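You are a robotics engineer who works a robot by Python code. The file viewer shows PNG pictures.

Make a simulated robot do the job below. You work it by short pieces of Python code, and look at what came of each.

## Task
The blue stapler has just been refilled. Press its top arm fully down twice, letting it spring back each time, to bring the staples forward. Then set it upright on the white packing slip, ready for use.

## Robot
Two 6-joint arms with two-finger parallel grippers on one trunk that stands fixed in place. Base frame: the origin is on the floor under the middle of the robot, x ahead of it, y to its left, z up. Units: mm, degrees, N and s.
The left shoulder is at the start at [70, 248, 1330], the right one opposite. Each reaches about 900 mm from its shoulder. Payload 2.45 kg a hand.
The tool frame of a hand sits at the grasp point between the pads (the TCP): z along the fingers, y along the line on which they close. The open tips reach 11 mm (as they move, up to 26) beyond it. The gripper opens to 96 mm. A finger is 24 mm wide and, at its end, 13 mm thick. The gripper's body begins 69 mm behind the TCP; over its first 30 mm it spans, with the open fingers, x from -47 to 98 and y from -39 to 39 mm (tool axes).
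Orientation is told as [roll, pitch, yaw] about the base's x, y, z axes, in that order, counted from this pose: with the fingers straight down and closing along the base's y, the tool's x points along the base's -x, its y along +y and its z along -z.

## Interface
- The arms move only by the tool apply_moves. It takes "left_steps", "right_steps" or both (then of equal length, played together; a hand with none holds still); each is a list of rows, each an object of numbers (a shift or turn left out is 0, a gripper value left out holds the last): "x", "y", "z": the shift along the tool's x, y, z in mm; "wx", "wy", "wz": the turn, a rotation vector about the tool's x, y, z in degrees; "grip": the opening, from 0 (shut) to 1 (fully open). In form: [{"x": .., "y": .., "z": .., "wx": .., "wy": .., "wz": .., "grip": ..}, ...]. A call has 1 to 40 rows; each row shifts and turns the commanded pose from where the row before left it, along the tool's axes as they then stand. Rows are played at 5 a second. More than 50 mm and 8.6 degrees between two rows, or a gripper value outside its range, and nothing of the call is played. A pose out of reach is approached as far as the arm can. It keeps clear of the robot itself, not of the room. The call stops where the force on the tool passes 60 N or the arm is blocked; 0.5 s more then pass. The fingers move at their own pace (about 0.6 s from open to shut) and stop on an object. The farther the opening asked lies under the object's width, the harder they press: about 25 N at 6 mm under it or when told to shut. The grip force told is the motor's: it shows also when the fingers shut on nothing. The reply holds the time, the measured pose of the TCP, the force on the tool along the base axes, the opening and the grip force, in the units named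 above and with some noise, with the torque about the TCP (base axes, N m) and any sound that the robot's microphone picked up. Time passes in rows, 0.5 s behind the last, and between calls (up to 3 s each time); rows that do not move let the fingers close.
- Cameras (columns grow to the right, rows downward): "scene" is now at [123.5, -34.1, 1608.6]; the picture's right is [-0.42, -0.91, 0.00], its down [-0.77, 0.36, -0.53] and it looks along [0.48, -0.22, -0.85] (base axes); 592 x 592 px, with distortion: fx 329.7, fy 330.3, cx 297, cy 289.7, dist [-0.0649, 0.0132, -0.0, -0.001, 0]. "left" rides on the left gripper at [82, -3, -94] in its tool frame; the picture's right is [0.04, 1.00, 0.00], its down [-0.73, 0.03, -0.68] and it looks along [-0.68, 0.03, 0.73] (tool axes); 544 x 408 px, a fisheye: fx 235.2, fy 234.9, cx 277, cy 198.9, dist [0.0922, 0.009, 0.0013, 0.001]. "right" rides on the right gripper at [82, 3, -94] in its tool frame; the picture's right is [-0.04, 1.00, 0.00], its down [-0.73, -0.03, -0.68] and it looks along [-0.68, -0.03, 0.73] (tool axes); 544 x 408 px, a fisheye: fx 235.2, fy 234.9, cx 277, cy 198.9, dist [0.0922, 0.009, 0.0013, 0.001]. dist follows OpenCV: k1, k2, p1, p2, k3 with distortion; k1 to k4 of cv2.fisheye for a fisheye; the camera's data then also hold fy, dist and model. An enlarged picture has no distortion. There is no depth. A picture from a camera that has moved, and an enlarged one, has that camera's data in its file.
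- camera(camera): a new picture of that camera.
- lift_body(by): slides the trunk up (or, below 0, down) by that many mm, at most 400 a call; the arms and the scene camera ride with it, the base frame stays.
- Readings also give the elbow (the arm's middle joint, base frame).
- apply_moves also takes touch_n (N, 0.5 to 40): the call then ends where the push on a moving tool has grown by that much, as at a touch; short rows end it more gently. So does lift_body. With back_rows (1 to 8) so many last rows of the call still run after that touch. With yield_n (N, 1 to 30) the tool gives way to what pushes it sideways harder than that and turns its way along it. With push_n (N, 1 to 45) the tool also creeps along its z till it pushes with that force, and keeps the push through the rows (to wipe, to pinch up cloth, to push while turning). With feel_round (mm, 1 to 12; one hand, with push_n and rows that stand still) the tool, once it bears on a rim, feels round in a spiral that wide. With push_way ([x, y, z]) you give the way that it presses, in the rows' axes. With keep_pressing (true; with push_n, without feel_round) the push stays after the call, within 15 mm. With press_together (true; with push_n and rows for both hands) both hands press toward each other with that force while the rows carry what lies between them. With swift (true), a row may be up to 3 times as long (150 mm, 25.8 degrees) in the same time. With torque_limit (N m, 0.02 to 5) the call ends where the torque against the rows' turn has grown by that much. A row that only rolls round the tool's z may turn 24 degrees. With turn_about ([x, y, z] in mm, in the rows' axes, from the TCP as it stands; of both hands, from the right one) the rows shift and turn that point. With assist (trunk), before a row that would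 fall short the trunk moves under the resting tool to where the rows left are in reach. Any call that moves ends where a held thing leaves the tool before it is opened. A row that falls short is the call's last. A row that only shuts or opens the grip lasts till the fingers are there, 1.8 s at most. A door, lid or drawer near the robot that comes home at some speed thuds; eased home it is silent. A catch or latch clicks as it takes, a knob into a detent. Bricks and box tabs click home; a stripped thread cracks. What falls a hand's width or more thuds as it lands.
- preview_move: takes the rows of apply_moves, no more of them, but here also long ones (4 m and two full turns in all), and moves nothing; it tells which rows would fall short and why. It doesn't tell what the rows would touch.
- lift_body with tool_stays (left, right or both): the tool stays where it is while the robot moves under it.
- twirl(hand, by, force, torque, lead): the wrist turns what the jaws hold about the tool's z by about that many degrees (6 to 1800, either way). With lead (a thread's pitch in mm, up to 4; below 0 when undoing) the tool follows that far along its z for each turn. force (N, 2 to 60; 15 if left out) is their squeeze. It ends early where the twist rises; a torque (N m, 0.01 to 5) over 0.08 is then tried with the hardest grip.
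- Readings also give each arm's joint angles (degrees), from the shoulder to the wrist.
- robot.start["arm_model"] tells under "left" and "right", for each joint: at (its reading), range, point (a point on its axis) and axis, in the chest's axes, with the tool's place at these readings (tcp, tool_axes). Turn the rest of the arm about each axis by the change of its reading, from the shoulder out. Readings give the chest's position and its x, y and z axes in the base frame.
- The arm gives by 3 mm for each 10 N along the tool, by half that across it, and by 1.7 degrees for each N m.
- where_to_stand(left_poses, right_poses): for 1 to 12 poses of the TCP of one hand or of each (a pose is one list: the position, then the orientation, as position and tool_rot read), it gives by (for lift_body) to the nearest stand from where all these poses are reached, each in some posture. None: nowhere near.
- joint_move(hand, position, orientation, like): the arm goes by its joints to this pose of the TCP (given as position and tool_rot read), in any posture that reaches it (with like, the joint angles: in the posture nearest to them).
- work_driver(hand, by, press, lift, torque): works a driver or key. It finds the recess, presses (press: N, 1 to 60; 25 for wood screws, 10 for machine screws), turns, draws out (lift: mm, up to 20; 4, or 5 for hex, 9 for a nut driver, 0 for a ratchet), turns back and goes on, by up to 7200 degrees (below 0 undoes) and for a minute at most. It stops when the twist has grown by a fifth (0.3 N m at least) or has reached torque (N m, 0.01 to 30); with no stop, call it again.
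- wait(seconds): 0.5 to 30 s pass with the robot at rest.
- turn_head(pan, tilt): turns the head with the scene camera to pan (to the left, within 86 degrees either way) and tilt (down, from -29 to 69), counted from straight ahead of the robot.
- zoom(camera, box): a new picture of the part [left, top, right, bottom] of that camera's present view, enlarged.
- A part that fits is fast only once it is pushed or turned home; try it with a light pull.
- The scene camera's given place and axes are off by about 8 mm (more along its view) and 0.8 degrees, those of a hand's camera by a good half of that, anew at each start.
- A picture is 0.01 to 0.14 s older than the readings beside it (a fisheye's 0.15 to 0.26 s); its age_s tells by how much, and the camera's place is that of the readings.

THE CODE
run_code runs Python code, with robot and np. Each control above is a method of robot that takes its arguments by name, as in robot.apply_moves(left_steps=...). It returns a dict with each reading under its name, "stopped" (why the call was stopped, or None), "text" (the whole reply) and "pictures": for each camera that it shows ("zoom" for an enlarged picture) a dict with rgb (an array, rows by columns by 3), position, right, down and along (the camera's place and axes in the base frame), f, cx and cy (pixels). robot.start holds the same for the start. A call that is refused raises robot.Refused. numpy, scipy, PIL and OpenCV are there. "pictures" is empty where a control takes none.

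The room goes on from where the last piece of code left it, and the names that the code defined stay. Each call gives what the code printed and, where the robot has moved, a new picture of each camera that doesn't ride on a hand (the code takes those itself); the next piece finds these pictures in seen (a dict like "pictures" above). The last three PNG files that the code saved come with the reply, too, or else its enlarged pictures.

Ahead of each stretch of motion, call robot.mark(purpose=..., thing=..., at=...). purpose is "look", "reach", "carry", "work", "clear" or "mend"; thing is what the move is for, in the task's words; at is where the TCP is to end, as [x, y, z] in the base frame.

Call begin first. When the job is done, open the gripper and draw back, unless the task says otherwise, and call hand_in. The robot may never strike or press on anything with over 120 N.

Request:
begin()

```text
The code runs in /workdir/runs/start0.
clock: 0.0
left_position: [563.7, 247.2, 971.8]
left_tool_rot: [0.1, 0.1, 0.0]
left_ft_force: [0.1, 0.4, -0.4]
left_moment: [0.01, 0.01, 0.02]
left_opening: 96.0
left_finger_force: 0.1
left_joint angles: [115.1, 0.1, 0.0, 95.0, 0.0, -20.0, -0.1]
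left_elbow: [425.1, 250.5, 1462.4]
right_position: [357.2, -517.5, 955.1]
right_tool_rot: [0.1, 0.0, 0.0]
right_ft_force: [-0.2, -0.9, -0.1]
right_moment: [0.0, -0.01, -0.01]
right_opening: 96.3
right_finger_force: 0.1
right_joint angles: [141.9, 80.7, 0.0, 115.1, 79.3, 52.1, -148.0]
right_elbow: [131.5, -619.9, 1355.8]
trunk travel left (down, up): [-814.0, 26.0]
chest position: [4.3, -1.6, 1329.6]
chest axes: [[1.0, 0.0, -0.0034], [0.0, 1.0, 0.0016], [0.0034, -0.0016, 1.0]]
head pan, tilt: [-24.9, 57.7]
at 0 s; pictures: scene
```

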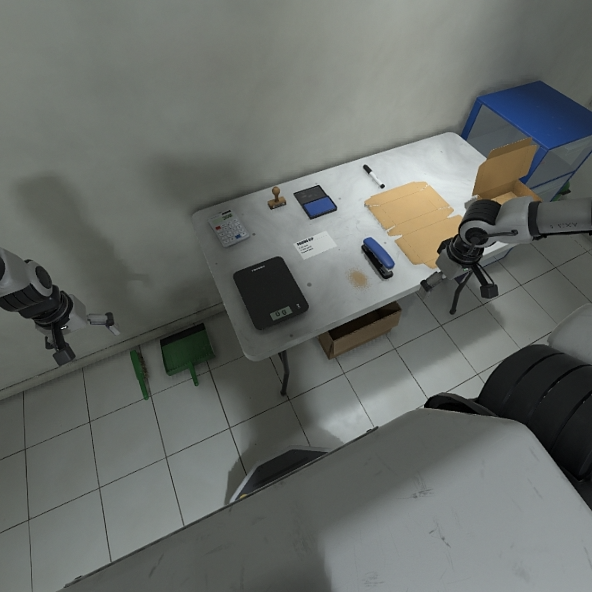

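```python
from PIL import Image
print(robot.start.keys())
s=robot.start['pictures']['scene']; print({k:v for k,v in s.items() if k!='rgb'})
z1=robot.zoom(camera='scene',box=[340,220,420,300])
z2=robot.zoom(camera='scene',box=[270,170,430,330])
r=robot.camera(camera='right')
print(z1['text'],r['text'])
for n,z in (('z1',z1),('z2',z2)):
    p=z['pictures']['zoom']; print({k:v for k,v in p.items() if k!='rgb'},p['rgb'].shape); Image.fromarray(p['rgb']).save(n+'.png')
Image.fromarray(r['pictures']['right']['rgb']).save('r.png');print({k:v for k,v in r['pictures']['right'].items() if k!='rgb'})
print(robot.start['arm_model'])
```

```text
dict_keys(['stopped', 'text', 'clock', 'left_position', 'left_tool_rot', 'left_ft_force', 'left_moment', 'left_opening', 'left_finger_force', 'left_joint angles', 'left_elbow', 'right_position', 'right_tool_rot', 'right_ft_force', 'right_moment', 'right_opening', 'right_finger_force', 'right_joint angles', 'right_elbow', 'trunk travel left (down, up)', 'chest position', 'chest axes', 'head pan, tilt', 'pictures', 'arm_model'])
{'position': array([ 123.5,  -34.1, 1608.6]), 'right': array([-0.4212, -0.907 ,  0.    ]), 'down': array([-0.7683,  0.3568, -0.5314]), 'along': array([ 0.482 , -0.2238, -0.8471]), 'f': 329.7, 'cx': 297.0, 'cy': 289.7, 'fy': 330.3, 'dist': array([-0.0649,  0.0132, -0.    , -0.001 ,  0.    ]), 'model': 'radial', 'age_s': 0.021}
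7.26 times; it has an f, cx and cy of its own taken
{'position': array([ 123.5,  -34.1, 1608.6]), 'right': array([-0.4212, -0.907 ,  0.    ]), 'down': array([-0.7683,  0.3568, -0.5314]), 'along': array([ 0.482 , -0.2238, -0.8471]), 'f': 2394.2, 'cx': -312.7, 'cy': 513.9, 'age_s': 0.021} (592, 592, 3)
{'position': array([ 123.5,  -34.1, 1608.6]), 'right': array([-0.4212, -0.907 ,  0.    ]), 'down': array([-0.7683,  0.3568, -0.5314]), 'along': array([ 0.482 , -0.2238, -0.8471]), 'f': 1198.4, 'cx': 98.6, 'cy': 443.4, 'age_s': 0.021} (592, 592, 3)
{'position': array([ 275.7, -515.4, 1046.2]), 'right': array([3.980e-02, 9.992e-01, 3.000e-04]), 'down': array([ 0.7341, -0.0294,  0.6784]), 'along': array([ 0.6779, -0.0267, -0.7347]), 'f': 235.2, 'cx': 277.0, 'cy': 198.9, 'fy': 234.9, 'dist': array([0.0922, 0.009 , 0.0013, 0.001 ]), 'model': 'fisheye', 'age_s': 0.186}
{'left': {'at': [115.1, 0.11, 0.0, 94.99, -0.03, -19.98, -0.08], 'range': [[-66.0, 170.0], [-23.0, 147.0], [0.0, 0.0], [2.0, 144.0], [-164.0, 164.0], [-115.0, 115.0], [-172.0, 172.0]], 'point': [[65.5, 178.1, 0.2], [65.5, 250.4, 0.1], [167.4, 250.7, 48.2], [418.5, 251.3, 132.6], [482.1, 251.2, 50.0], [555.5, 250.9, -148.5], [555.9, 250.8, -203.5]], 'axis': [[0.0, -1.0, 0.0016], [-0.4273, 0.0015, 0.9041], [0.0, 0.0, 0.0], [-0.0017, 1.0, -0.0025], [-0.3471, 0.0017, 0.9378], [0.0013, -1.0, 0.0023], [-0.0057, 0.0023, 1.0]], 'slides': [False, False, False, False, False, False, False], 'tcp': [556.7, 250.4, -355.1], 'tool_axes': [[-1.0, 0.0001, -0.0057], [0.0001, 1.0, -0.0023], [0.0057, -0.0023, -1.0]]}, 'right': {'at': [141.95, 80.67, 0.0, 115.11, 79.26, 52.12, -147.99], 'range': [[-66.0, 170.0], [-23.0, 147.0], [0.0, 0.0], [2.0, 144.0], [-164.0, 164.0], [-115.0, 115.0], [-172.0, 172.0]], 'point': [[65.5, -173.8, 0.8], [65.5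, -246.1, 0.9], [76.7, -357.3, 15.5], [127.3, -616.8, 30.6], [207.5, -602.9, -34.7], [349.9, -514.5, -163.9], [350.2, -514.6, -218.9]], 'axis': [[0.0, -1.0, 0.0016], [0.7895, -0.001, -0.6137], [0.0, 0.0, 0.0], [0.6056, 0.1634, 0.7788], [0.6727, 0.4177, -0.6107], [-0.5306, 0.8476, -0.0046], [0.006, -0.0017, -1.0]], 'slides': [False, False, False, False, False, False, False], 'tcp': [351.1, -514.9, -370.5], 'tool_axes': [[-1.0, -0.0007, -0.006], [-0.0007, 1.0, -0.0017], [0.006, -0.0017, -1.0]]}}
at 0 s; pictures: z1.png, z2.png, r.png
```

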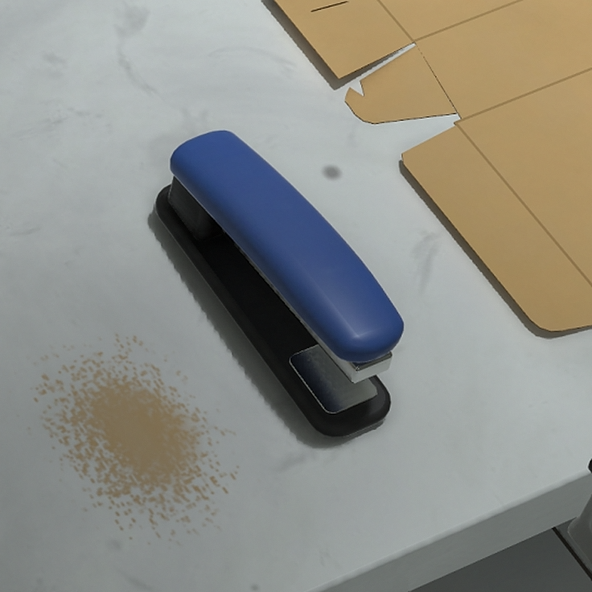

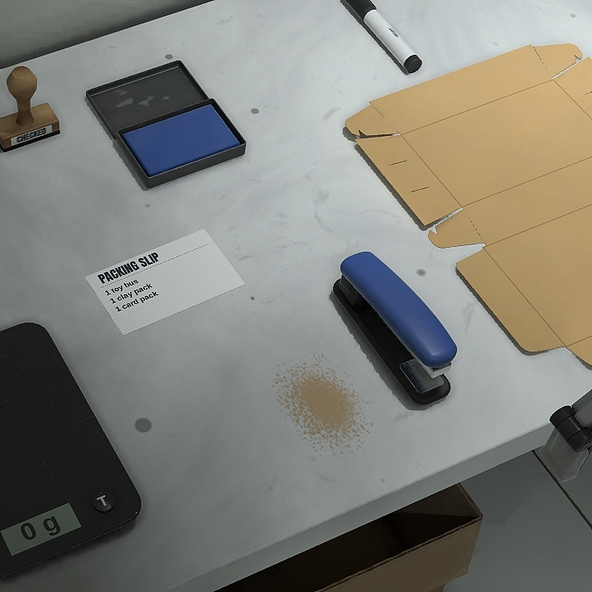

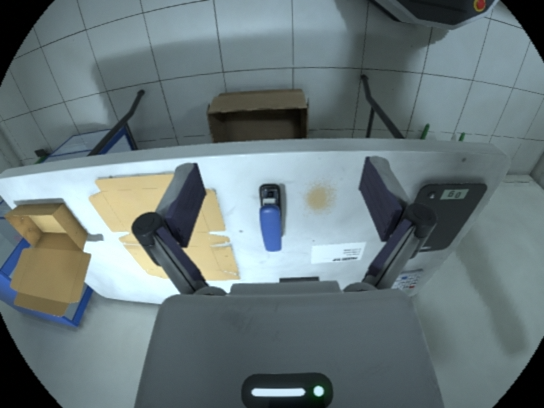

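```python
import cv2
def show(z,n):
    p=z['pictures']['zoom'] if 'pictures' in z else z
    Image.fromarray(p['rgb']).save(n+'.png'); print(n,{k:v for k,v in p.items() if k!='rgb'},p['rgb'].shape); return p
Z1=z1['pictures']['zoom'];Z2=z2['pictures']['zoom']
R1=show(robot.zoom(camera='right',box=[230,175,310,255]),'r1')
R2=show(robot.zoom(camera='right',box=[295,210,375,290]),'r2')
Z3=show(robot.zoom(camera='scene',box=[280,205,360,285]),'z3')
```

```text
r1 {'position': array([ 275.7, -515.4, 1046.2]), 'right': array([3.980e-02, 9.992e-01, 3.000e-04]), 'down': array([ 0.7341, -0.0294,  0.6784]), 'along': array([ 0.6779, -0.0267, -0.7347]), 'f': 1565.5, 'cx': 320.0, 'cy': 160.7, 'age_s': 0.186} (544, 544, 3)
r2 {'position': array([ 275.7, -515.4, 1046.2]), 'right': array([3.980e-02, 9.992e-01, 3.000e-04]), 'down': array([ 0.7341, -0.0294,  0.6784]), 'along': array([ 0.6779, -0.0267, -0.7347]), 'f': 1449.5, 'cx': -111.0, 'cy': -67.1, 'age_s': 0.186} (544, 544, 3)
z3 {'position': array([ 123.5,  -34.1, 1608.6]), 'right': array([-0.4212, -0.907 ,  0.    ]), 'down': array([-0.7683,  0.3568, -0.5314]), 'along': array([ 0.482 , -0.2238, -0.8471]), 'f': 2423.6, 'cx': 125.5, 'cy': 625.9, 'age_s': 0.021} (592, 592, 3)
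at 0 s; pictures: r1.png, r2.png, z3.png
```

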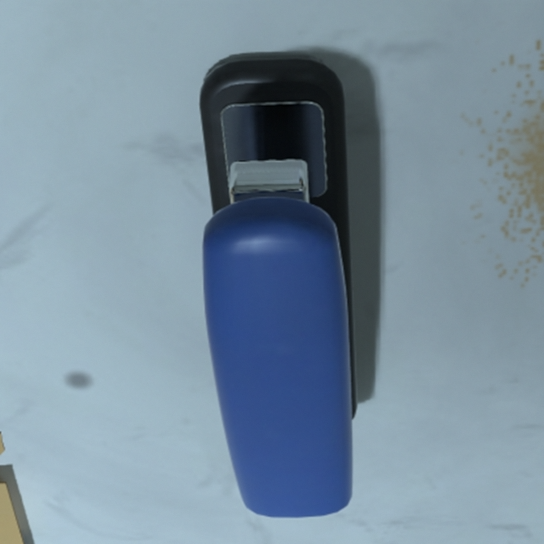

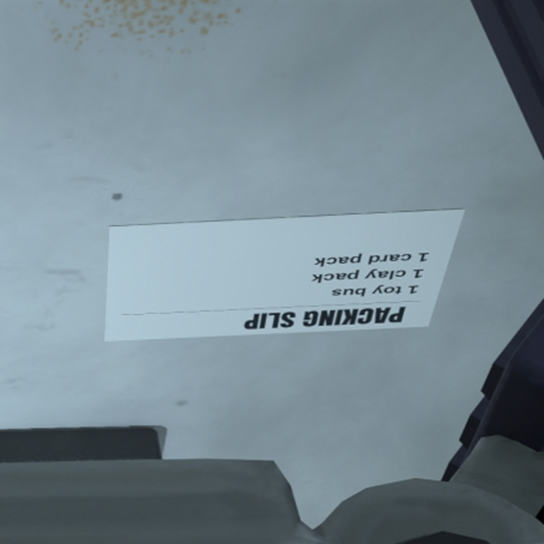

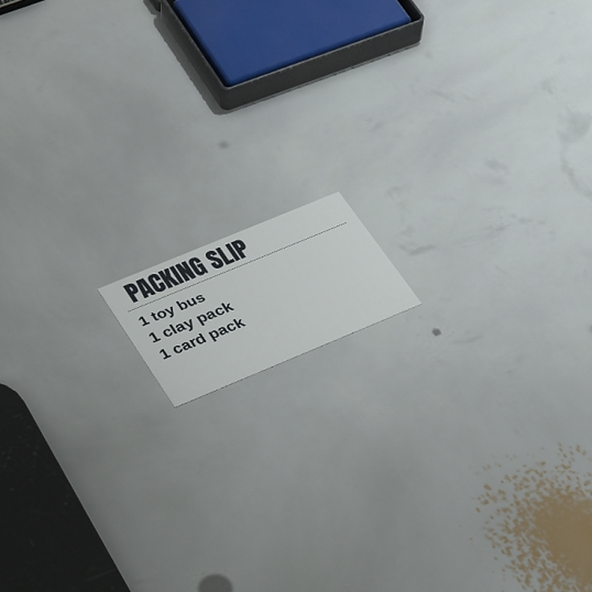

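```python
np.set_printoptions(precision=1,suppress=True)
def ray(p,u,v):
    if 'model' in p:
        K=np.array([[p['f'],0,p['cx']],[0,p['fy'],p['cy']],[0,0,1]])
        pt=np.array([[[u,v]]],float)
        x,y=(cv2.fisheye.undistortPoints(pt,K,np.array(p['dist'])) if p['model']=='fisheye' else cv2.undistortPoints(pt,K,np.array(p['dist'])))[0,0]
    else: x,y=(u-p['cx'])/p['f'],(v-p['cy'])/p['f']
    d=p['along']+x*p['right']+y*p['down']; return np.array(p['position']),d/np.linalg.norm(d)
def tri(*obs):
    A=np.zeros((3,3));b=np.zeros(3);rs=[ray(*o) for o in obs]
    for o,d in rs:
        M=np.eye(3)-np.outer(d,d);A+=M;b+=M@o
    X=np.linalg.solve(A,b)
    return X,[round(float(np.linalg.norm(np.cross(X-o,d))),1) for o,d in rs]
def onz(p,u,v,z):
    o,d=ray(p,u,v);return o+d*(z-o[2])/d[2]
def proj(p,X):
    v=np.array(X)-p['position'];w=v@p['along'];return np.array([p['cx']+p['f']*(v@p['right'])/w,p['cy']+p['f']*(v@p['down'])/w])
for n,a,b in [('slip far left',(Z3,97,288),(R2,429,326)),('slip far right',(Z3,339,192),(R2,105,341)),('slip near right',(Z3,421,304),(R2,109,226)),('slip near left',(Z3,175,407),(R2,465,208)),('dot',(Z3,436.5,332),(R2,117,196)),('dot2',(Z3,224,145),(R2,181,403)),('dot3',(Z1,332,172),(R1,78,380)),
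 ('anvil nl',(Z1,329,414),(R1,322,102)),('anvil nr',(Z1,380,394),(R1,221,104)),('anvil fl',(Z1,288,356),(R1,327,195)),('mag bl',(Z1,354,382),(R1,306,160)),('mag br',(Z1,390,368),(R1,231,162)),('top back',(Z1,198,138),(R1,298,516)),('top front',(Z1,378,346),(R1,270,222))]:
    print(n,*tri(a,b))
```

```text
slip far left [ 787.4 -326.3  736.3] [6.1, 6.1]
slip far right [ 791.5 -453.8  737.6] [6.7, 6.7]
slip near right [ 714.6 -456.7  737.8] [6.4, 6.4]
slip near left [ 709.6 -329.7  736.8] [5.8, 5.8]
dot [ 696.7 -455.   738.1] [6.5, 6.5]
dot2 [ 843.2 -418.4  736. ] [6.5, 6.5]
dot3 [ 655.9 -610.4  739.9] [7.7, 7.7]
anvil nl [ 532.6 -527.7  754.7] [6.4, 6.4]
anvil nr [ 532.1 -553.   754.9] [6.5, 6.5]
anvil fl [ 566.6 -528.3  753.4] [7.0, 7.0]
mag bl [ 530.3 -531.8  778.6] [6.7, 6.7]
mag br [ 530.3 -549.7  778.3] [6.7, 6.7]
top back [ 675.4 -541.9  777.8] [6.9, 6.9]
top front [ 533.4 -540.4  795.7] [6.7, 6.7]
at 0 s; pictures: none, as the robot has not moved
```

```python
F1=show(robot.zoom(camera='right',box=[150,150,230,230]),'f1')
F2=show(robot.zoom(camera='right',box=[340,145,420,225]),'f2')
from scipy.spatial.transform import Rotation as Rot
R0=np.diag([-1.,1,-1])
def Rm(rpy): return Rot.from_euler('xyz',rpy,degrees=True).as_matrix()@R0
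st=robot.start
P=np.array(st['right_position']);R=Rm(st['right_tool_rot'])
for y,F in((-48,F1),(48,F2)):
    for x in(-12,12):
        print(x,y,proj(F,P+R@np.array([x,y,11])),proj(F,P+R@np.array([x,y,-20])))
print(R.T@(F1['position']-P))
```

```text
f1 {'position': array([ 275.7, -515.4, 1046.2]), 'right': array([0., 1., 0.]), 'down': array([ 0.7, -0. ,  0.7]), 'along': array([ 0.7, -0. , -0.7]), 'f': 1412.2, 'cx': 829.2, 'cy': 330.7, 'age_s': 0.186} (544, 544, 3)
f2 {'position': array([ 275.7, -515.4, 1046.2]), 'right': array([0., 1., 0.]), 'down': array([ 0.7, -0. ,  0.7]), 'along': array([ 0.7, -0. , -0.7]), 'f': 1346.3, 'cx': -367.1, 'cy': 361.3, 'age_s': 0.186} (544, 544, 3)
-12 -48 [361.  338.7] [269.3 594. ]
12 -48 [288.4 138.3] [165.5 389.6]
-12 48 [119.7 342.5] [216.1 586.4]
12 48 [174.6 143.6] [299.7 381.8]
[ 81.5   2.3 -91.1]
at 0 s; pictures: f1.png, f2.png
```

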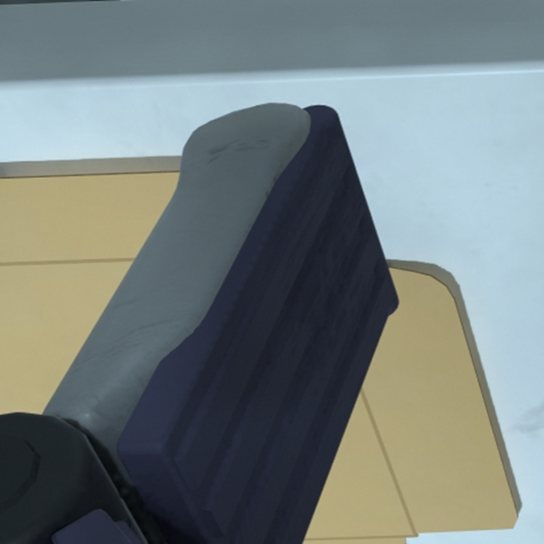

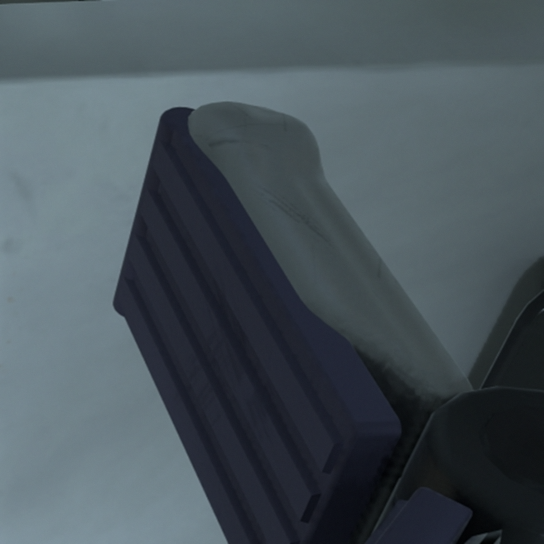

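```python
for n,u,v,z in [('base front',272,53,740),('base l',200,100,745),('base r',343,100,745),('anvil',271.5,103,754),('mag',268.5,161,778),('top l',203,255,788),('top r',340,255,788),('top mid l',212,350,785),('top mid r',350,350,785),('back l',243,500,772),('back r',351,500,772),('back',298,517,775)]:
    print(n,onz(R1,u,v,z))
for u,v in [(429,326),(105,341),(109,226),(465,208)]: print('slip',onz(R2,u,v,737))
S=robot.start['pictures']['scene']
for u,v in [(232,273),(281,255),(310,309),(256,331)]: print('scale',onz(S,u,v,755))
for u,v in [(150,188),(246,152)]: print('pad',onz(Z2,u,v,737))
for u,v in [(97,288),(339,192),(421,304),(175,407)]: print('slip scene',onz(Z3,u,v,737))
for yaw in (0,90,-90):
    try: print(yaw,robot.where_to_stand(right_poses=[[548,-545,880,0,0,0],[548,-545,780,0,0,0],[600,-545,765,0,0,0],[750,-398,765,0,0,yaw],[750,-398,830,0,0,yaw]])['text'])
    except Exception as e: print(e)
```

```text
base front [ 521.1 -537.1  740. ]
base l [ 531.5 -555.8  745. ]
base r [ 533.  -519.7  745. ]
anvil [ 525.6 -537.2  754. ]
mag [ 522.8 -537.2  778. ]
top l [ 543.3 -553.8  788. ]
top r [ 544.6 -521.2  788. ]
top mid l [ 581.4 -555.1  785. ]
top mid r [ 582.8 -519.8  785. ]
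back l [ 665.3 -553.8  772. ]
back r [ 666.6 -521.6  772. ]
back [ 670.3 -537.6  775. ]
slip [ 776.5 -325.8  737. ]
slip [ 782.2 -450.6  737. ]
slip [ 706.5 -453.8  737. ]
slip [ 700.9 -329.2  737. ]
scale [752.3 -99.4 755. ]
scale [ 752.7 -268.5  755. ]
scale [ 532.2 -266.1  755. ]
scale [532.9 -95.9 755. ]
pad [ 869.  -436.4  737. ]
pad [ 872.6 -546.6  737. ]
slip scene [ 793.3 -330.5  737. ]
slip scene [ 798.6 -460.2  737. ]
slip scene [ 721.4 -462.6  737. ]
slip scene [ 715.5 -333.6  737. ]
0 by: None
90 by: None
-90 by: None
at 0 s; pictures: scene
```

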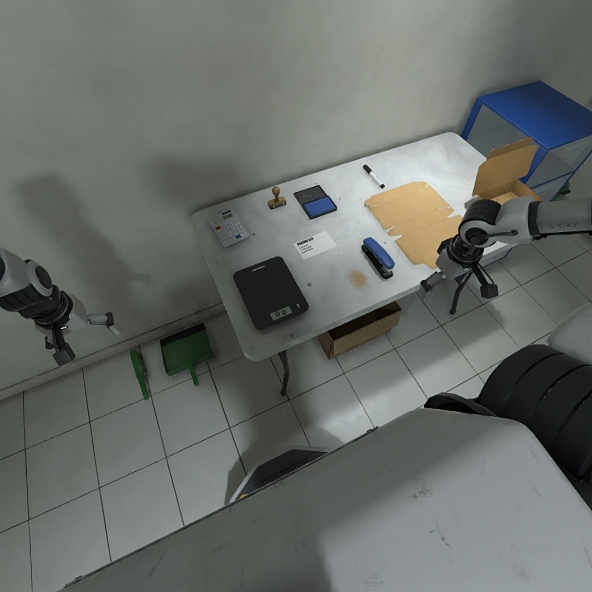

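```python
for pitch,yaw in [(-22,0),(-22,-60),(-22,-75),(-22,-87),(-25,-80)]:
    poses=[[545,-540,870,0,0,0],[545,-540,785,0,0,0],[597,-540,772,0,pitch,0],[742,-391,772,0,pitch,yaw],[742,-391,830,0,pitch,yaw]]
    print(pitch,yaw,robot.where_to_stand(right_poses=poses)['text'])
AM=robot.start['arm_model']['right']
def fk(q):
    T=np.eye(4)
    for i in range(7):
        a=np.array(AM['axis'][i]);
        if np.linalg.norm(a)<.5: continue
        p=np.array(AM['point'][i]);Ri=Rot.from_rotvec(a/np.linalg.norm(a)*np.radians(q[i]-AM['at'][i])).as_matrix()
        M=np.eye(4);M[:3,:3]=Ri;M[:3,3]=p-Ri@p;T=T@M
        if i==1: el=(T@np.r_[AM['point'][3],1])[:3]
    return (T@np.r_[AM['tcp'],1])[:3],T[:3,:3]@np.array(AM['tool_axes']).T,el
from scipy.optimize import least_squares
def ik(P,R,by,q0):
    c=np.array([4.3,-1.6,1329.6+by]);idx=[0,1,3,4,5,6]
    def f(x):
        q=np.zeros(7);q[idx]=x;p,r,_=fk(q)
        return np.r_[p+c-P,200*Rot.from_matrix(r@R.T).as_rotvec()]
    s=least_squares(f,np.array(q0)[idx]);q=np.zeros(7);q[idx]=s.x
    return q,np.linalg.norm(s.fun),fk(q)[2]+c
q=np.array(AM['at'])
for by in (0,-70,-140,-210,-280):
    q,e,el=ik(np.array([357,-517,955]),Rm([0,0,0]),by,q);print(by,q,round(e,1),el)
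for p in [[450,-530,910,0,0,0],[545,-540,870,0,0,0],[545,-540,785,0,0,0],[570,-540,830,0,-22,0],[597,-540,772,0,-22,0],[597,-540,820,0,-22,0],[670,-465,820,0,-22,-40],[742,-391,820,0,-22,-80],[742,-391,772,0,-22,-80]]:
    q,e,el=ik(np.array(p[:3]),Rm(p[3:]),-280,q);print(p,q,round(e,1),el)
```

```text
-22 0 by: -300.0
-22 -60 by: -300.0
-22 -75 by: None
-22 -87 by: None
-25 -80 by: None
0 [ 138.4   76.9    0.   114.2   81.1   47.7 -147.4] 0.0 [ 149.4 -613.5 1374.7]
-70 [ 161.3   90.     0.   117.1   81.7   76.3 -151.7] 14.0 [  99.1 -623.4 1251.2]
-140 [ 174.1   90.     0.   118.2   87.9   89.8 -151.8] 23.6 [ 100.6 -623.4 1188. ]
-210 [ 187.3   90.     0.   118.    94.1  101.2 -151.7] 22.9 [ 100.5 -623.4 1125.1]
-280 [ 200.3   90.     0.   116.8   99.9  110.5 -151.6] 11.7 [  98.8 -623.4 1061.9]
[450, -530, 910, 0, 0, 0] [ 217.5  122.6    0.   103.2   67.7  133.8 -164.5] 0.0 [ 217.9 -564.5  909.8]
[545, -540, 870, 0, 0, 0] [ 228.   139.1    0.    82.6   36.4  132.5 -186.5] 0.0 [ 302.2 -494.   884.8]
[545, -540, 785, 0, 0, 0] [ 218.3  139.5    0.    81.9   37.   122.2 -186.1] 0.0 [ 272.1 -491.8  846.6]
[570, -540, 830, 0, -22, 0] [ 211.7  130.3    0.    94.3   50.4  102.6 -176.6] 0.0 [ 224.4 -534.4  860.7]
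[597, -540, 772, 0, -22, 0] [ 210.9  136.4    0.    86.8   43.3   96.8 -182.2] 0.0 [ 237.  -506.9  833.8]
[597, -540, 820, 0, -22, 0] [ 215.7  135.4    0.    88.3   44.5  102.7 -181.1] 0.0 [ 251.7 -512.   852.6]
[670, -465, 820, 0, -22, -40] [ 227.9  158.7    0.    80.     4.9  109.9 -151.2] 0.0 [ 351.  -384.7  840. ]
[742, -391, 820, 0, -22, -80] [ 247.2  173.9    0.    42.3  -19.2  102.9 -111. ] 0.0 [ 426.5 -288.1  935.2]
[742, -391, 772, 0, -22, -80] [ 244.3  174.     0.    39.5  -18.7   97.6 -108.9] 0.0 [ 420.4 -287.5  917.8]
at 0 s; pictures: scene
```

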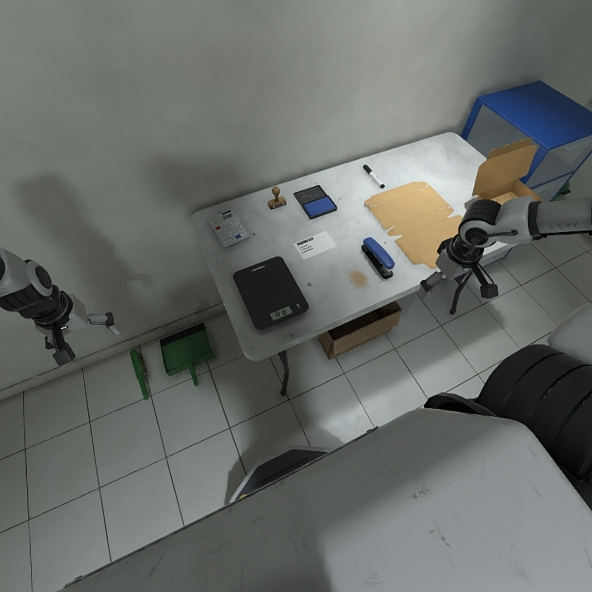

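```python
def chain(lst,q):
    for p,by in lst:
        q,e,el=ik(np.array(p[:3]),Rm(p[3:]),by,q);print(p,by,q,round(e,1),el)
    return q
q=chain([([357+188*t,-517-23*t,955-85*t,0,0,0],0) for t in (0.05,.1,.2,.4,.7,1)]+[([545,-540,785,0,0,0],0),([597,-540,772,0,-22,0],0)],np.array(AM['at']))
for by in (-150,-220,-300):
    print()
    q2=chain([(p,by) for p in [[545,-540,870,0,0,0],[545,-540,785,0,0,0],[597,-540,772,0,-22,0],[597,-540,820,0,-22,0],[670,-465,820,0,-22,-35],[742,-391,820,0,-22,-60],[742,-391,772,0,-22,-60],[742,-391,772,0,-22,-75],[742,-391,772,0,-22,-87],[742,-391,772,0,-28,-87],[742,-391,772,0,-22,0]]],q)
for pitch in (-20,-25,-30):
  for yaw in (0,-45,-60,-70,-80,-87):
    print(pitch,yaw,robot.where_to_stand(right_poses=[[742,-391,772,0,pitch,yaw]])['text'],end=' | ')
  print()
```

```text
[366.4, -518.15, 950.75, 0, 0, 0] 0 [ 133.6   70.8    0.   112.4   84.5   41.  -146.9] 0.0 [ 180.3 -602.5 1394.2]
[375.8, -519.3, 946.5, 0, 0, 0] 0 [ 130.    66.4    0.   110.4   87.8   36.3 -147.4] 0.0 [ 204.8 -591.8 1404.7]
[394.6, -521.6, 938.0, 0, 0, 0] 0 [ 124.5   59.6    0.   106.5   95.3   29.5 -150.4] 0.0 [ 243.8 -571.5 1414.1]
[432.2, -526.2, 921.0, 0, 0, 0] 0 [ 116.3   49.9    0.    98.   115.4   22.1 -163.9] 0.0 [ 300.1 -535.1 1411. ]
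[488.6, -533.1, 895.5, 0, 0, 0] 0 [ 106.    40.1    0.    83.4  151.1   21.7 -191.8] 0.0 [ 354.4 -489.6 1381.3]
[545, -540, 870, 0, 0, 0] 0 [  95.5   33.1    0.    65.3  173.8   29.7 -207.6] 0.0 [ 386.  -453.  1331.5]
[545, -540, 785, 0, 0, 0] 0 [  78.8   28.8    0.    48.3  190.    32.5 -216.8] 0.0 [ 387.2 -428.7 1237.7]
[597, -540, 772, 0, -22, 0] 0 [  75.9   29.     0.    49.7  245.1   18.4 -268.1] 0.0 [ 381.1 -430.3 1221.7]

[545, -540, 870, 0, 0, 0] -150 [ 120.5   39.4    0.    80.   149.1   38.8 -190.2] 0.0 [ 335.3 -486.  1302.3]
[545, -540, 785, 0, 0, 0] -150 [ 106.9   36.2    0.    73.4  161.    31.9 -198.7] 0.0 [ 368.7 -469.5 1240.2]
[597, -540, 772, 0, -22, 0] -150 [ 104.8   37.7    0.    76.7  208.9    9.  -246. ] 0.0 [ 365.  -477.2 1228.2]
[597, -540, 820, 0, -22, 0] -150 [ 113.2   40.2    0.    81.5  174.9    9.7 -215.1] 0.0 [ 345.4 -490.1 1266.5]
[670, -465, 820, 0, -22, -35] -150 [ 107.    20.5    0.    73.5  134.3   15.7 -123.3] 0.0 [ 415.2 -378.9 1255.4]
[742, -391, 820, 0, -22, -60] -150 [  95.     7.     0.    44.3  151.8   40.7 -107.2] 0.0 [ 443.9 -293.7 1183.7]
[742, -391, 772, 0, -22, -60] -150 [  86.9    6.7    0.    35.1  153.8   41.6 -108.4] 0.0 [ 440.8 -291.8 1130.6]
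[742, -391, 772, 0, -22, -75] -150 [  76.1    5.7    0.    10.4  157.8   59.8 -100.2] 0.7 [ 425.7 -285.2 1062. ]
[742, -391, 772, 0, -22, -87] -150 [ 76.3   5.4   0.   10.4 157.2  62.4 -88.7] 11.4 [ 426.3 -283.5 1063.2]
[742, -391, 772, 0, -28, -87] -150 [ 75.6   3.9   0.   10.4 150.1  62.8 -84. ] 11.7 [ 425.6 -273.3 1058.5]
[742, -391, 772, 0, -22, 0] -150 [  93.    13.8    0.    50.1  192.    22.  -204.2] 0.0 [ 435.8 -337.3 1170. ]

[545, -540, 870, 0, 0, 0] -220 [ 130.4   40.8    0.    82.5  144.2   46.5 -186.8] 0.0 [ 305.8 -493.  1272.5]
[545, -540, 785, 0, 0, 0] -220 [ 118.2   38.9    0.    79.2  150.7   37.4 -191.3] 0.0 [ 341.6 -483.7 1222.5]
[597, -540, 772, 0, -22, 0] -220 [ 117.    41.2    0.    83.3  162.5   11.1 -203.9] 0.0 [ 335.3 -495.3 1212.3]
[597, -540, 820, 0, -22, 0] -220 [ 124.8   43.2    0.    86.3  146.2   16.  -189.6] 0.0 [ 312.  -504.5 1242.8]
[670, -465, 820, 0, -22, -35] -220 [ 116.5   21.7    0.    78.5  134.3   20.5 -125.3] 0.0 [ 395.7 -386.1 1239.9]
[742, -391, 820, 0, -22, -60] -220 [ 104.5    7.4    0.    51.8  151.2   42.7 -107.6] 0.0 [ 438.1 -295.8 1174.9]
[742, -391, 772, 0, -22, -60] -220 [  98.2    7.2    0.    47.2  151.4   41.  -107.1] 0.0 [ 443.1 -294.5 1134.5]
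[742, -391, 772, 0, -22, -75] -220 [ 93.7   6.1   0.   36.5 153.3  52.2 -95.5] 0.0 [ 444.6 -287.5 1105.2]
[742, -391, 772, 0, -22, -87] -220 [ 86.5   5.6   0.   20.  156.4  65.2 -88.8] 0.0 [ 441.3 -284.2 1058.2]
[742, -391, 772, 0, -28, -87] -220 [ 86.2   3.9   0.   21.2 149.5  65.1 -83.8] 0.0 [ 442.  -273.4 1056.3]
[742, -391, 772, 0, -22, 0] -220 [ 103.3   14.7    0.    59.   185.8   22.9 -199.8] 0.0 [ 430.4 -343.1 1165.3]

[545, -540, 870, 0, 0, 0] -300 [ 139.9   40.7    0.    82.3  143.1   56.1 -186.1] 0.0 [ 276.3 -492.3 1229.5]
[545, -540, 785, 0, 0, 0] -300 [ 129.8   40.8    0.    82.4  144.4   45.9 -187. ] 0.0 [ 307.8 -492.7 1189.9]
[597, -540, 772, 0, -22, 0] -300 [ 129.8   44.1    0.    87.6  140.8   19.8 -185.1] 0.0 [ 296.4 -508.9 1180.5]
[597, -540, 820, 0, -22, 0] -300 [ 136.6   44.9    0.    88.6  137.3   25.8 -182.4] 0.0 [ 274.5 -512.5 1204. ]
[670, -465, 820, 0, -22, -35] -300 [ 126.1   22.3    0.    81.   137.6   27.6 -130.3] 0.0 [ 368.2 -390.1 1211.7]
[742, -391, 820, 0, -22, -60] -300 [ 113.1    7.6    0.    55.1  152.1   47.7 -110.2] 0.0 [ 424.  -297.  1149.7]
[742, -391, 772, 0, -22, -60] -300 [ 108.2    7.5    0.    53.7  151.4   44.4 -108.5] 0.0 [ 433.1 -296.5 1118.6]
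[742, -391, 772, 0, -22, -75] -300 [104.3   6.4   0.   44.8 152.7  54.5 -96.2] 0.0 [ 439.1 -289.2 1094.1]
[742, -391, 772, 0, -22, -87] -300 [ 99.7   5.8   0.   34.4 154.7  64.3 -87.9] 0.0 [ 443.3 -285.8 1064.6]
[742, -391, 772, 0, -28, -87] -300 [ 99.5   4.1   0.   35.8 148.1  64.1 -82.8] 0.0 [ 444.4 -274.6 1063.3]
[742, -391, 772, 0, -22, 0] -300 [ 113.2   15.4    0.    64.3  179.4   27.1 -194.8] 0.0 [ 414.5 -347.4 1146.2]
-20 0 by: -300.0 | -20 -45 by: -300.0 | -20 -60 by: -300.0 | -20 -70 by: -400.0 | -20 -80 by: None | -20 -87 by: None | 
-25 0 by: -300.0 | -25 -45 by: -300.0 | -25 -60 by: -300.0 | -25 -70 by: -300.0 | -25 -80 by: None | -25 -87 by: None | 
-30 0 by: -300.0 | -30 -45 by: -300.0 | -30 -60 by: -300.0 | -30 -70 by: -300.0 | -30 -80 by: None | -30 -87 by: None |
at 0 s; pictures: scene
```

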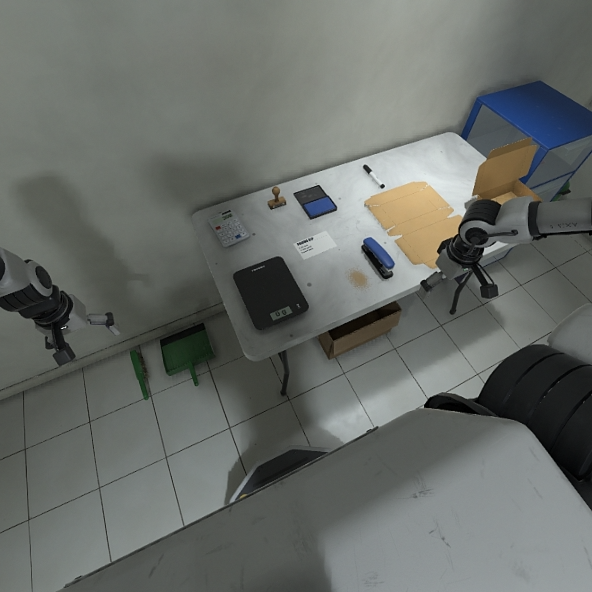

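```python
qh,e,el=ik(np.array([545,-539,880]),Rm([0,0,0]),0,[95,33,0,65,-6,-30,-28]);print(qh,e)
qa=np.array(AM['at']);c=np.array([4.3,-1.6,1329.6])
for t in np.linspace(0,1,11):
    p,r,el=fk(qa+(qh-qa)*t);print(p+c,np.round(r[:,2]*100),np.round(r[:,0]*100))
for u,v in [(250,360),(191,213),(300,342),(420,290)]: print(onz(S,u,v,737))
chain([([545,-539,880,0,0,0],b) for b in (-100,-200,-300)]+[([597,-540,772,0,-22,0],-300),([742,-391,772,0,-22,-82],-300)],qh);
L=robot.camera(camera='left')['pictures']['left'];Image.fromarray(L['rgb']).save('l.png')
```

```text
[ 97.4  33.5   0.   66.9  -8.3 -29.8 -26.1] 2.545697872436229e-10
[ 355.4 -516.5  959.1] [   1.   -0. -100.] [-100.   -0.   -1.]
[ 391.1 -562.6  956.5] [ 13. -13. -98.] [-99.  10. -14.]
[ 427.9 -597.8  959.5] [ 24. -21. -95.] [-95.  14. -28.]
[ 464.5 -619.4  964.2] [ 35. -25. -90.] [-91.  14. -39.]
[ 498.5 -627.1  966.8] [ 43. -23. -87.] [-88.  12. -46.]
[ 527.4 -622.3  964.4] [ 47. -18. -86.] [-86.   9. -50.]
[ 548.5 -608.4  955.5] [ 47. -11. -88.] [-87.   7. -48.]
[ 560.2 -589.4  940.6] [ 42.  -3. -91.] [-91.   5. -42.]
[ 562.4 -569.4  921.2] [ 31.   2. -95.] [-95.   3. -31.]
[ 556.4 -552.   900.1] [ 17.   4. -99.] [-99.   1. -17.]
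[ 545. -539.  880.] [  -0.   -0. -100.] [-100.    0.   -0.]
[466.5 -50.3 737. ]
[1087.  -50.  737.]
[ 456.9 -198.3  737. ]
[ 455.2 -615.4  737. ]
[545, -539, 880, 0, 0, 0] -100 [114.3  38.    0.   77.6 -26.2 -35.1 -13.4] 0.0 [ 352.1 -478.8 1325.4]
[545, -539, 880, 0, 0, 0] -200 [129.1  40.6   0.   82.5 -35.4 -45.3  -7. ] 0.0 [ 310.  -492.  1287.7]
[545, -539, 880, 0, 0, 0] -300 [140.9  40.5   0.   82.2 -36.8 -57.3  -6.1] 0.0 [ 273.3 -491.2 1234. ]
[597, -540, 772, 0, -22, 0] -300 [129.8  44.1   0.   87.6 -39.1 -19.8  -5.2] 0.0 [ 296.4 -508.9 1180.5]
[742, -391, 772, 0, -22, -82] -300 [101.9   6.    0.   39.3 -26.2 -59.9  88.8] 0.0 [ 441.6 -286.9 1078.5]
at 0 s; pictures: l.png
```

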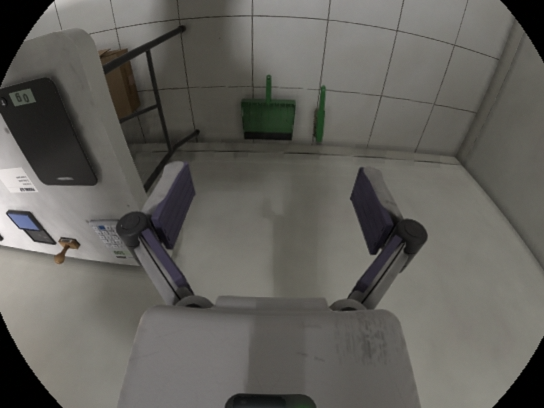

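```python
robot.mark(purpose='reach',thing='blue stapler',at=[543,-539,865])
r=robot.joint_move(hand='right',position=[543,-539,865],orientation=[0,0,0],like=[float(v) for v in qh]);print(r['text'])
H=robot.camera(camera='right')['pictures']['right'];show(H,'h')
H1=show(robot.zoom(camera='right',box=[180,50,380,250]),'h1')
```

```text
clock: 3.0
left_position: [563.6, 247.6, 971.4]
left_tool_rot: [0.1, 0.1, 0.0]
left_ft_force: [-1.2, 0.0, 0.3]
left_moment: [-0.01, 0.02, -0.02]
left_opening: 96.0
left_finger_force: 0.0
left_joint angles: [115.2, 0.0, 0.0, 95.3, -0.2, -19.8, 0.1]
left_elbow: [424.5, 250.9, 1463.9]
right_position: [542.9, -539.3, 863.9]
right_tool_rot: [0.3, -0.1, 0.3]
right_ft_force: [0.3, -0.5, 0.0]
right_moment: [-0.02, -0.01, -0.03]
right_opening: 96.3
right_finger_force: 0.1
right_joint angles: [96.5, 33.7, 0.0, 67.4, -6.9, -28.0, -27.7]
right_elbow: [385.2, -457.1, 1332.0]
trunk travel left (down, up): [-814.0, 26.0]
chest position: [5.9, -1.5, 1329.5]
chest axes: [[1.0, 0.0001, -0.0046], [-0.0001, 1.0, 0.0011], [0.0046, -0.0011, 1.0]]
head pan, tilt: [-24.9, 57.7]
h {'position': array([ 461.5, -536.2,  955.8]), 'right': array([0., 1., 0.]), 'down': array([ 0.7, -0. ,  0.7]), 'along': array([ 0.7, -0. , -0.7]), 'f': 235.2, 'cx': 277.0, 'cy': 198.9, 'fy': 234.9, 'dist': array([0.1, 0. , 0. , 0. ]), 'model': 'fisheye', 'age_s': 0.189} (408, 544, 3)
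h1 {'position': array([ 461.5, -536.2,  955.8]), 'right': array([0., 1., 0.]), 'down': array([ 0.7, -0. ,  0.7]), 'along': array([ 0.7, -0. , -0.7]), 'f': 550.1, 'cx': 262.8, 'cy': 411.7, 'age_s': 0.189} (544, 544, 3)
at 3 s; pictures: scene, h.png, h1.png
```

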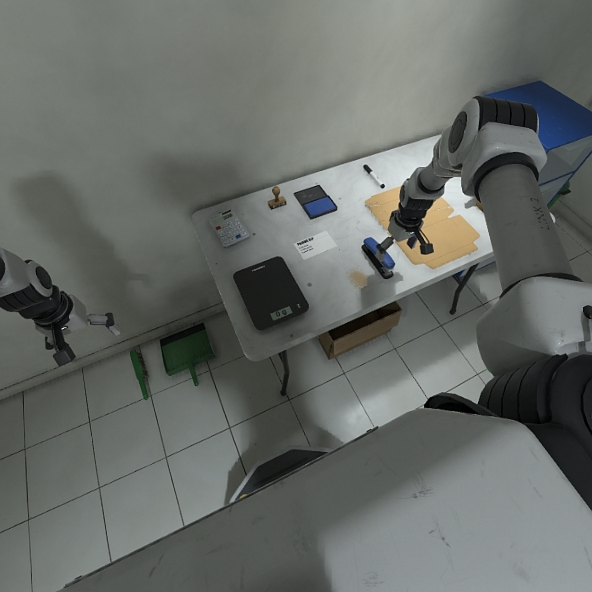

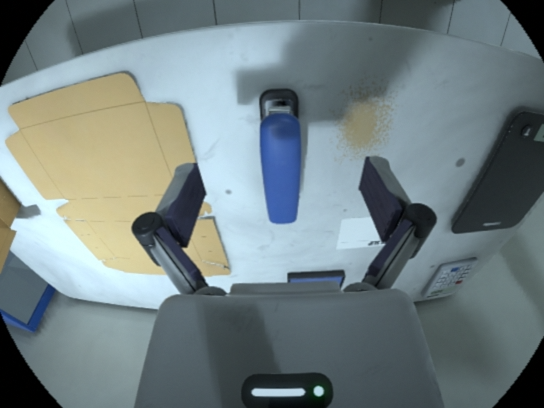

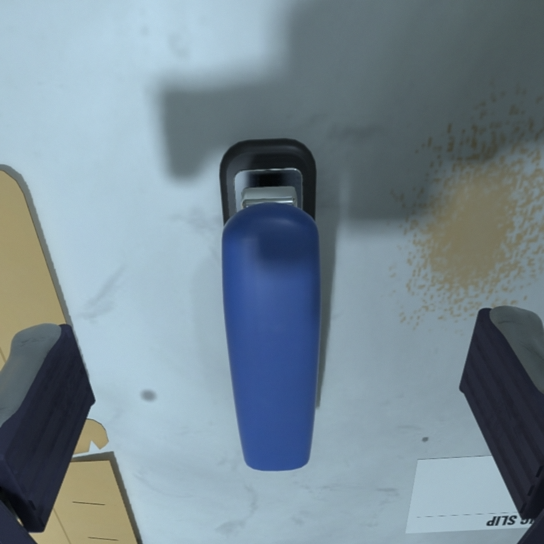

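```python
H2=show(robot.zoom(camera='right',box=[240,80,320,160]),'h2')
for n,a,b in [('dot3',(H1,149,395.5),(R1,78,380)),('dot',(H1,425,439),(R2,117,196)),('slip nr',(H1,417,459.5),(R2,109,226)),('slip fr',(H1,406,533),(R2,105,341)),('anvil',(H1,268.5,169),(R1,271.5,103)),('mag',(H1,269.5,187),(R1,268.5,161)),('back',(H1,277,470),(R1,298,517)),('nose',(H1,270,203),(R1,270,197)),('basefront',(H1,268,139),(R1,272,53))]:
    print(n,*tri(a,b))
Z4=show(robot.zoom(camera='scene',box=[350,200,450,300]),'z4')
P=np.array(r['right_position']);R=Rm(r['right_tool_rot'])
for y in(-48,48):
    for x in(-12,12): print(x,y,proj(Z4,P+R@np.array([x,y,11])))
```

```text
h2 {'position': array([ 461.5, -536.2,  955.8]), 'right': array([0., 1., 0.]), 'down': array([ 0.7, -0. ,  0.7]), 'along': array([ 0.7, -0. , -0.7]), 'f': 1441.9, 'cx': 251.8, 'cy': 784.3, 'age_s': 0.189} (544, 544, 3)
dot3 [ 652.5 -603.9  734.5] [1.7, 1.7]
dot [ 683.1 -452.7  742. ] [0.5, 0.5]
slip nr [ 699.6 -454.6  742.3] [0.4, 0.4]
slip fr [ 763.1 -453.   748.8] [0.2, 0.2]
anvil [ 534.  -536.6  744.4] [1.3, 1.3]
mag [ 531.4 -536.5  768.9] [1.4, 1.4]
back [ 656.9 -536.   784.6] [0.8, 0.8]
nose [ 532.2 -536.3  780.6] [1.0, 1.0]
basefront [ 527.  -536.3  732.9] [1.3, 1.3]
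z4 {'position': array([ 125.3,  -33.3, 1608.5]), 'right': array([-0.4, -0.9,  0. ]), 'down': array([-0.8,  0.4, -0.5]), 'along': array([ 0.5, -0.2, -0.8]), 'f': 1894.9, 'cx': -305.4, 'cy': 528.4, 'age_s': 0.024} (592, 592, 3)
-12 -48 [320.  280.9]
12 -48 [347.7 314.3]
-12 48 [161.3 343.6]
12 48 [187.6 378.6]
at 3 s; pictures: h2.png, z4.png
```

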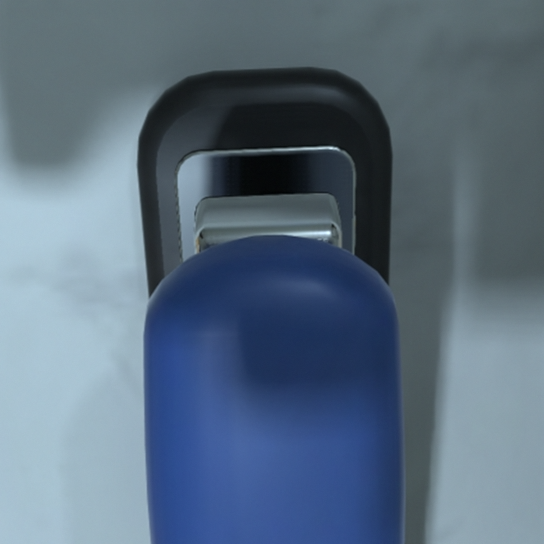

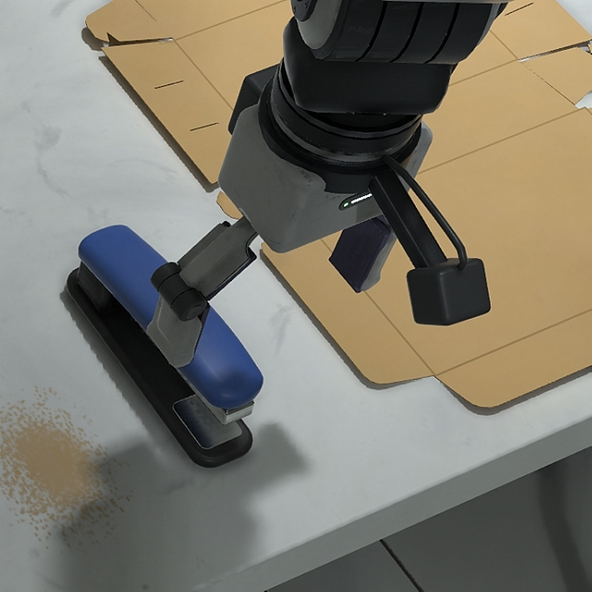

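```python
robot.mark(purpose='reach',thing='blue stapler',at=[543,-539,865])
r=robot.lift_body(by=-290,tool_stays='right');print(r['text'])
S2=robot.camera(camera='scene')['pictures']['scene']
def sbox(S,X,h):
    v=np.array(X)-S['position'];pc=np.array([v@S['right'],v@S['down'],v@S['along']])
    K=np.array([[S['f'],0,S['cx']],[0,S['fy'],S['cy']],[0,0,1]])
    if S['model']=='fisheye': u,w=cv2.fisheye.projectPoints(pc.reshape(1,1,3),np.zeros(3),np.zeros(3),K,np.array(S['dist']))[0][0,0]
    else: u,w=cv2.projectPoints(pc.reshape(1,3),np.zeros(3),np.zeros(3),K,np.array(S['dist']))[0][0,0]
    return [int(u-h),int(w-h),int(u+h),int(w+h)]
Z5=show(robot.zoom(camera='scene',box=sbox(S2,[585,-540,800],52)),'z5')
Z6=show(robot.zoom(camera='scene',box=sbox(S2,[745,-400,737],48)),'z6')
H3=show(robot.zoom(camera='right',box=[180,50,380,250]),'h3')
```

```text
clock: 8.0
left_position: [564.2, 247.7, 681.7]
left_tool_rot: [0.1, 0.1, 0.0]
left_ft_force: [-0.1, 1.0, 0.7]
left_moment: [-0.02, 0.02, 0.02]
left_opening: 96.0
left_finger_force: 0.0
left_joint angles: [114.9, 0.0, 0.0, 94.9, -0.1, -19.9, 0.1]
left_elbow: [423.7, 250.0, 1173.3]
right_position: [542.6, -540.2, 865.3]
right_tool_rot: [0.3, -0.1, 0.2]
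right_ft_force: [0.7, 0.6, 0.5]
right_moment: [0.0, 0.0, 0.02]
right_opening: 96.3
right_finger_force: 0.2
right_joint angles: [140.2, 41.8, 0.0, 84.6, -38.8, -53.9, -4.8]
right_elbow: [272.8, -499.1, 1238.9]
trunk travel left (down, up): [-524.0, 316.0]
chest position: [4.8, -1.0, 1042.2]
chest axes: [[1.0, 0.0, -0.0042], [0.0, 1.0, 0.0014], [0.0042, -0.0014, 1.0]]
head pan, tilt: [-24.9, 57.7]
z5 {'position': array([ 123.4,  -33.3, 1321. ]), 'right': array([-0.4, -0.9,  0. ]), 'down': array([-0.8,  0.4, -0.5]), 'along': array([ 0.5, -0.2, -0.8]), 'f': 1790.2, 'cx': -316.4, 'cy': 899.4, 'age_s': 0.018} (592, 592, 3)
z6 {'position': array([ 123.4,  -33.3, 1321. ]), 'right': array([-0.4, -0.9,  0. ]), 'down': array([-0.8,  0.4, -0.5]), 'along': array([ 0.5, -0.2, -0.8]), 'f': 1977.7, 'cx': 136.3, 'cy': 974.1, 'age_s': 0.018} (592, 592, 3)
h3 {'position': array([ 461. , -535.2,  957.1]), 'right': array([0., 1., 0.]), 'down': array([ 0.7, -0. ,  0.7]), 'along': array([ 0.7, -0. , -0.7]), 'f': 550.1, 'cx': 262.8, 'cy': 411.7, 'age_s': 0.183} (544, 544, 3)
at 8 s; pictures: scene, z5.png, z6.png, h3.png
```

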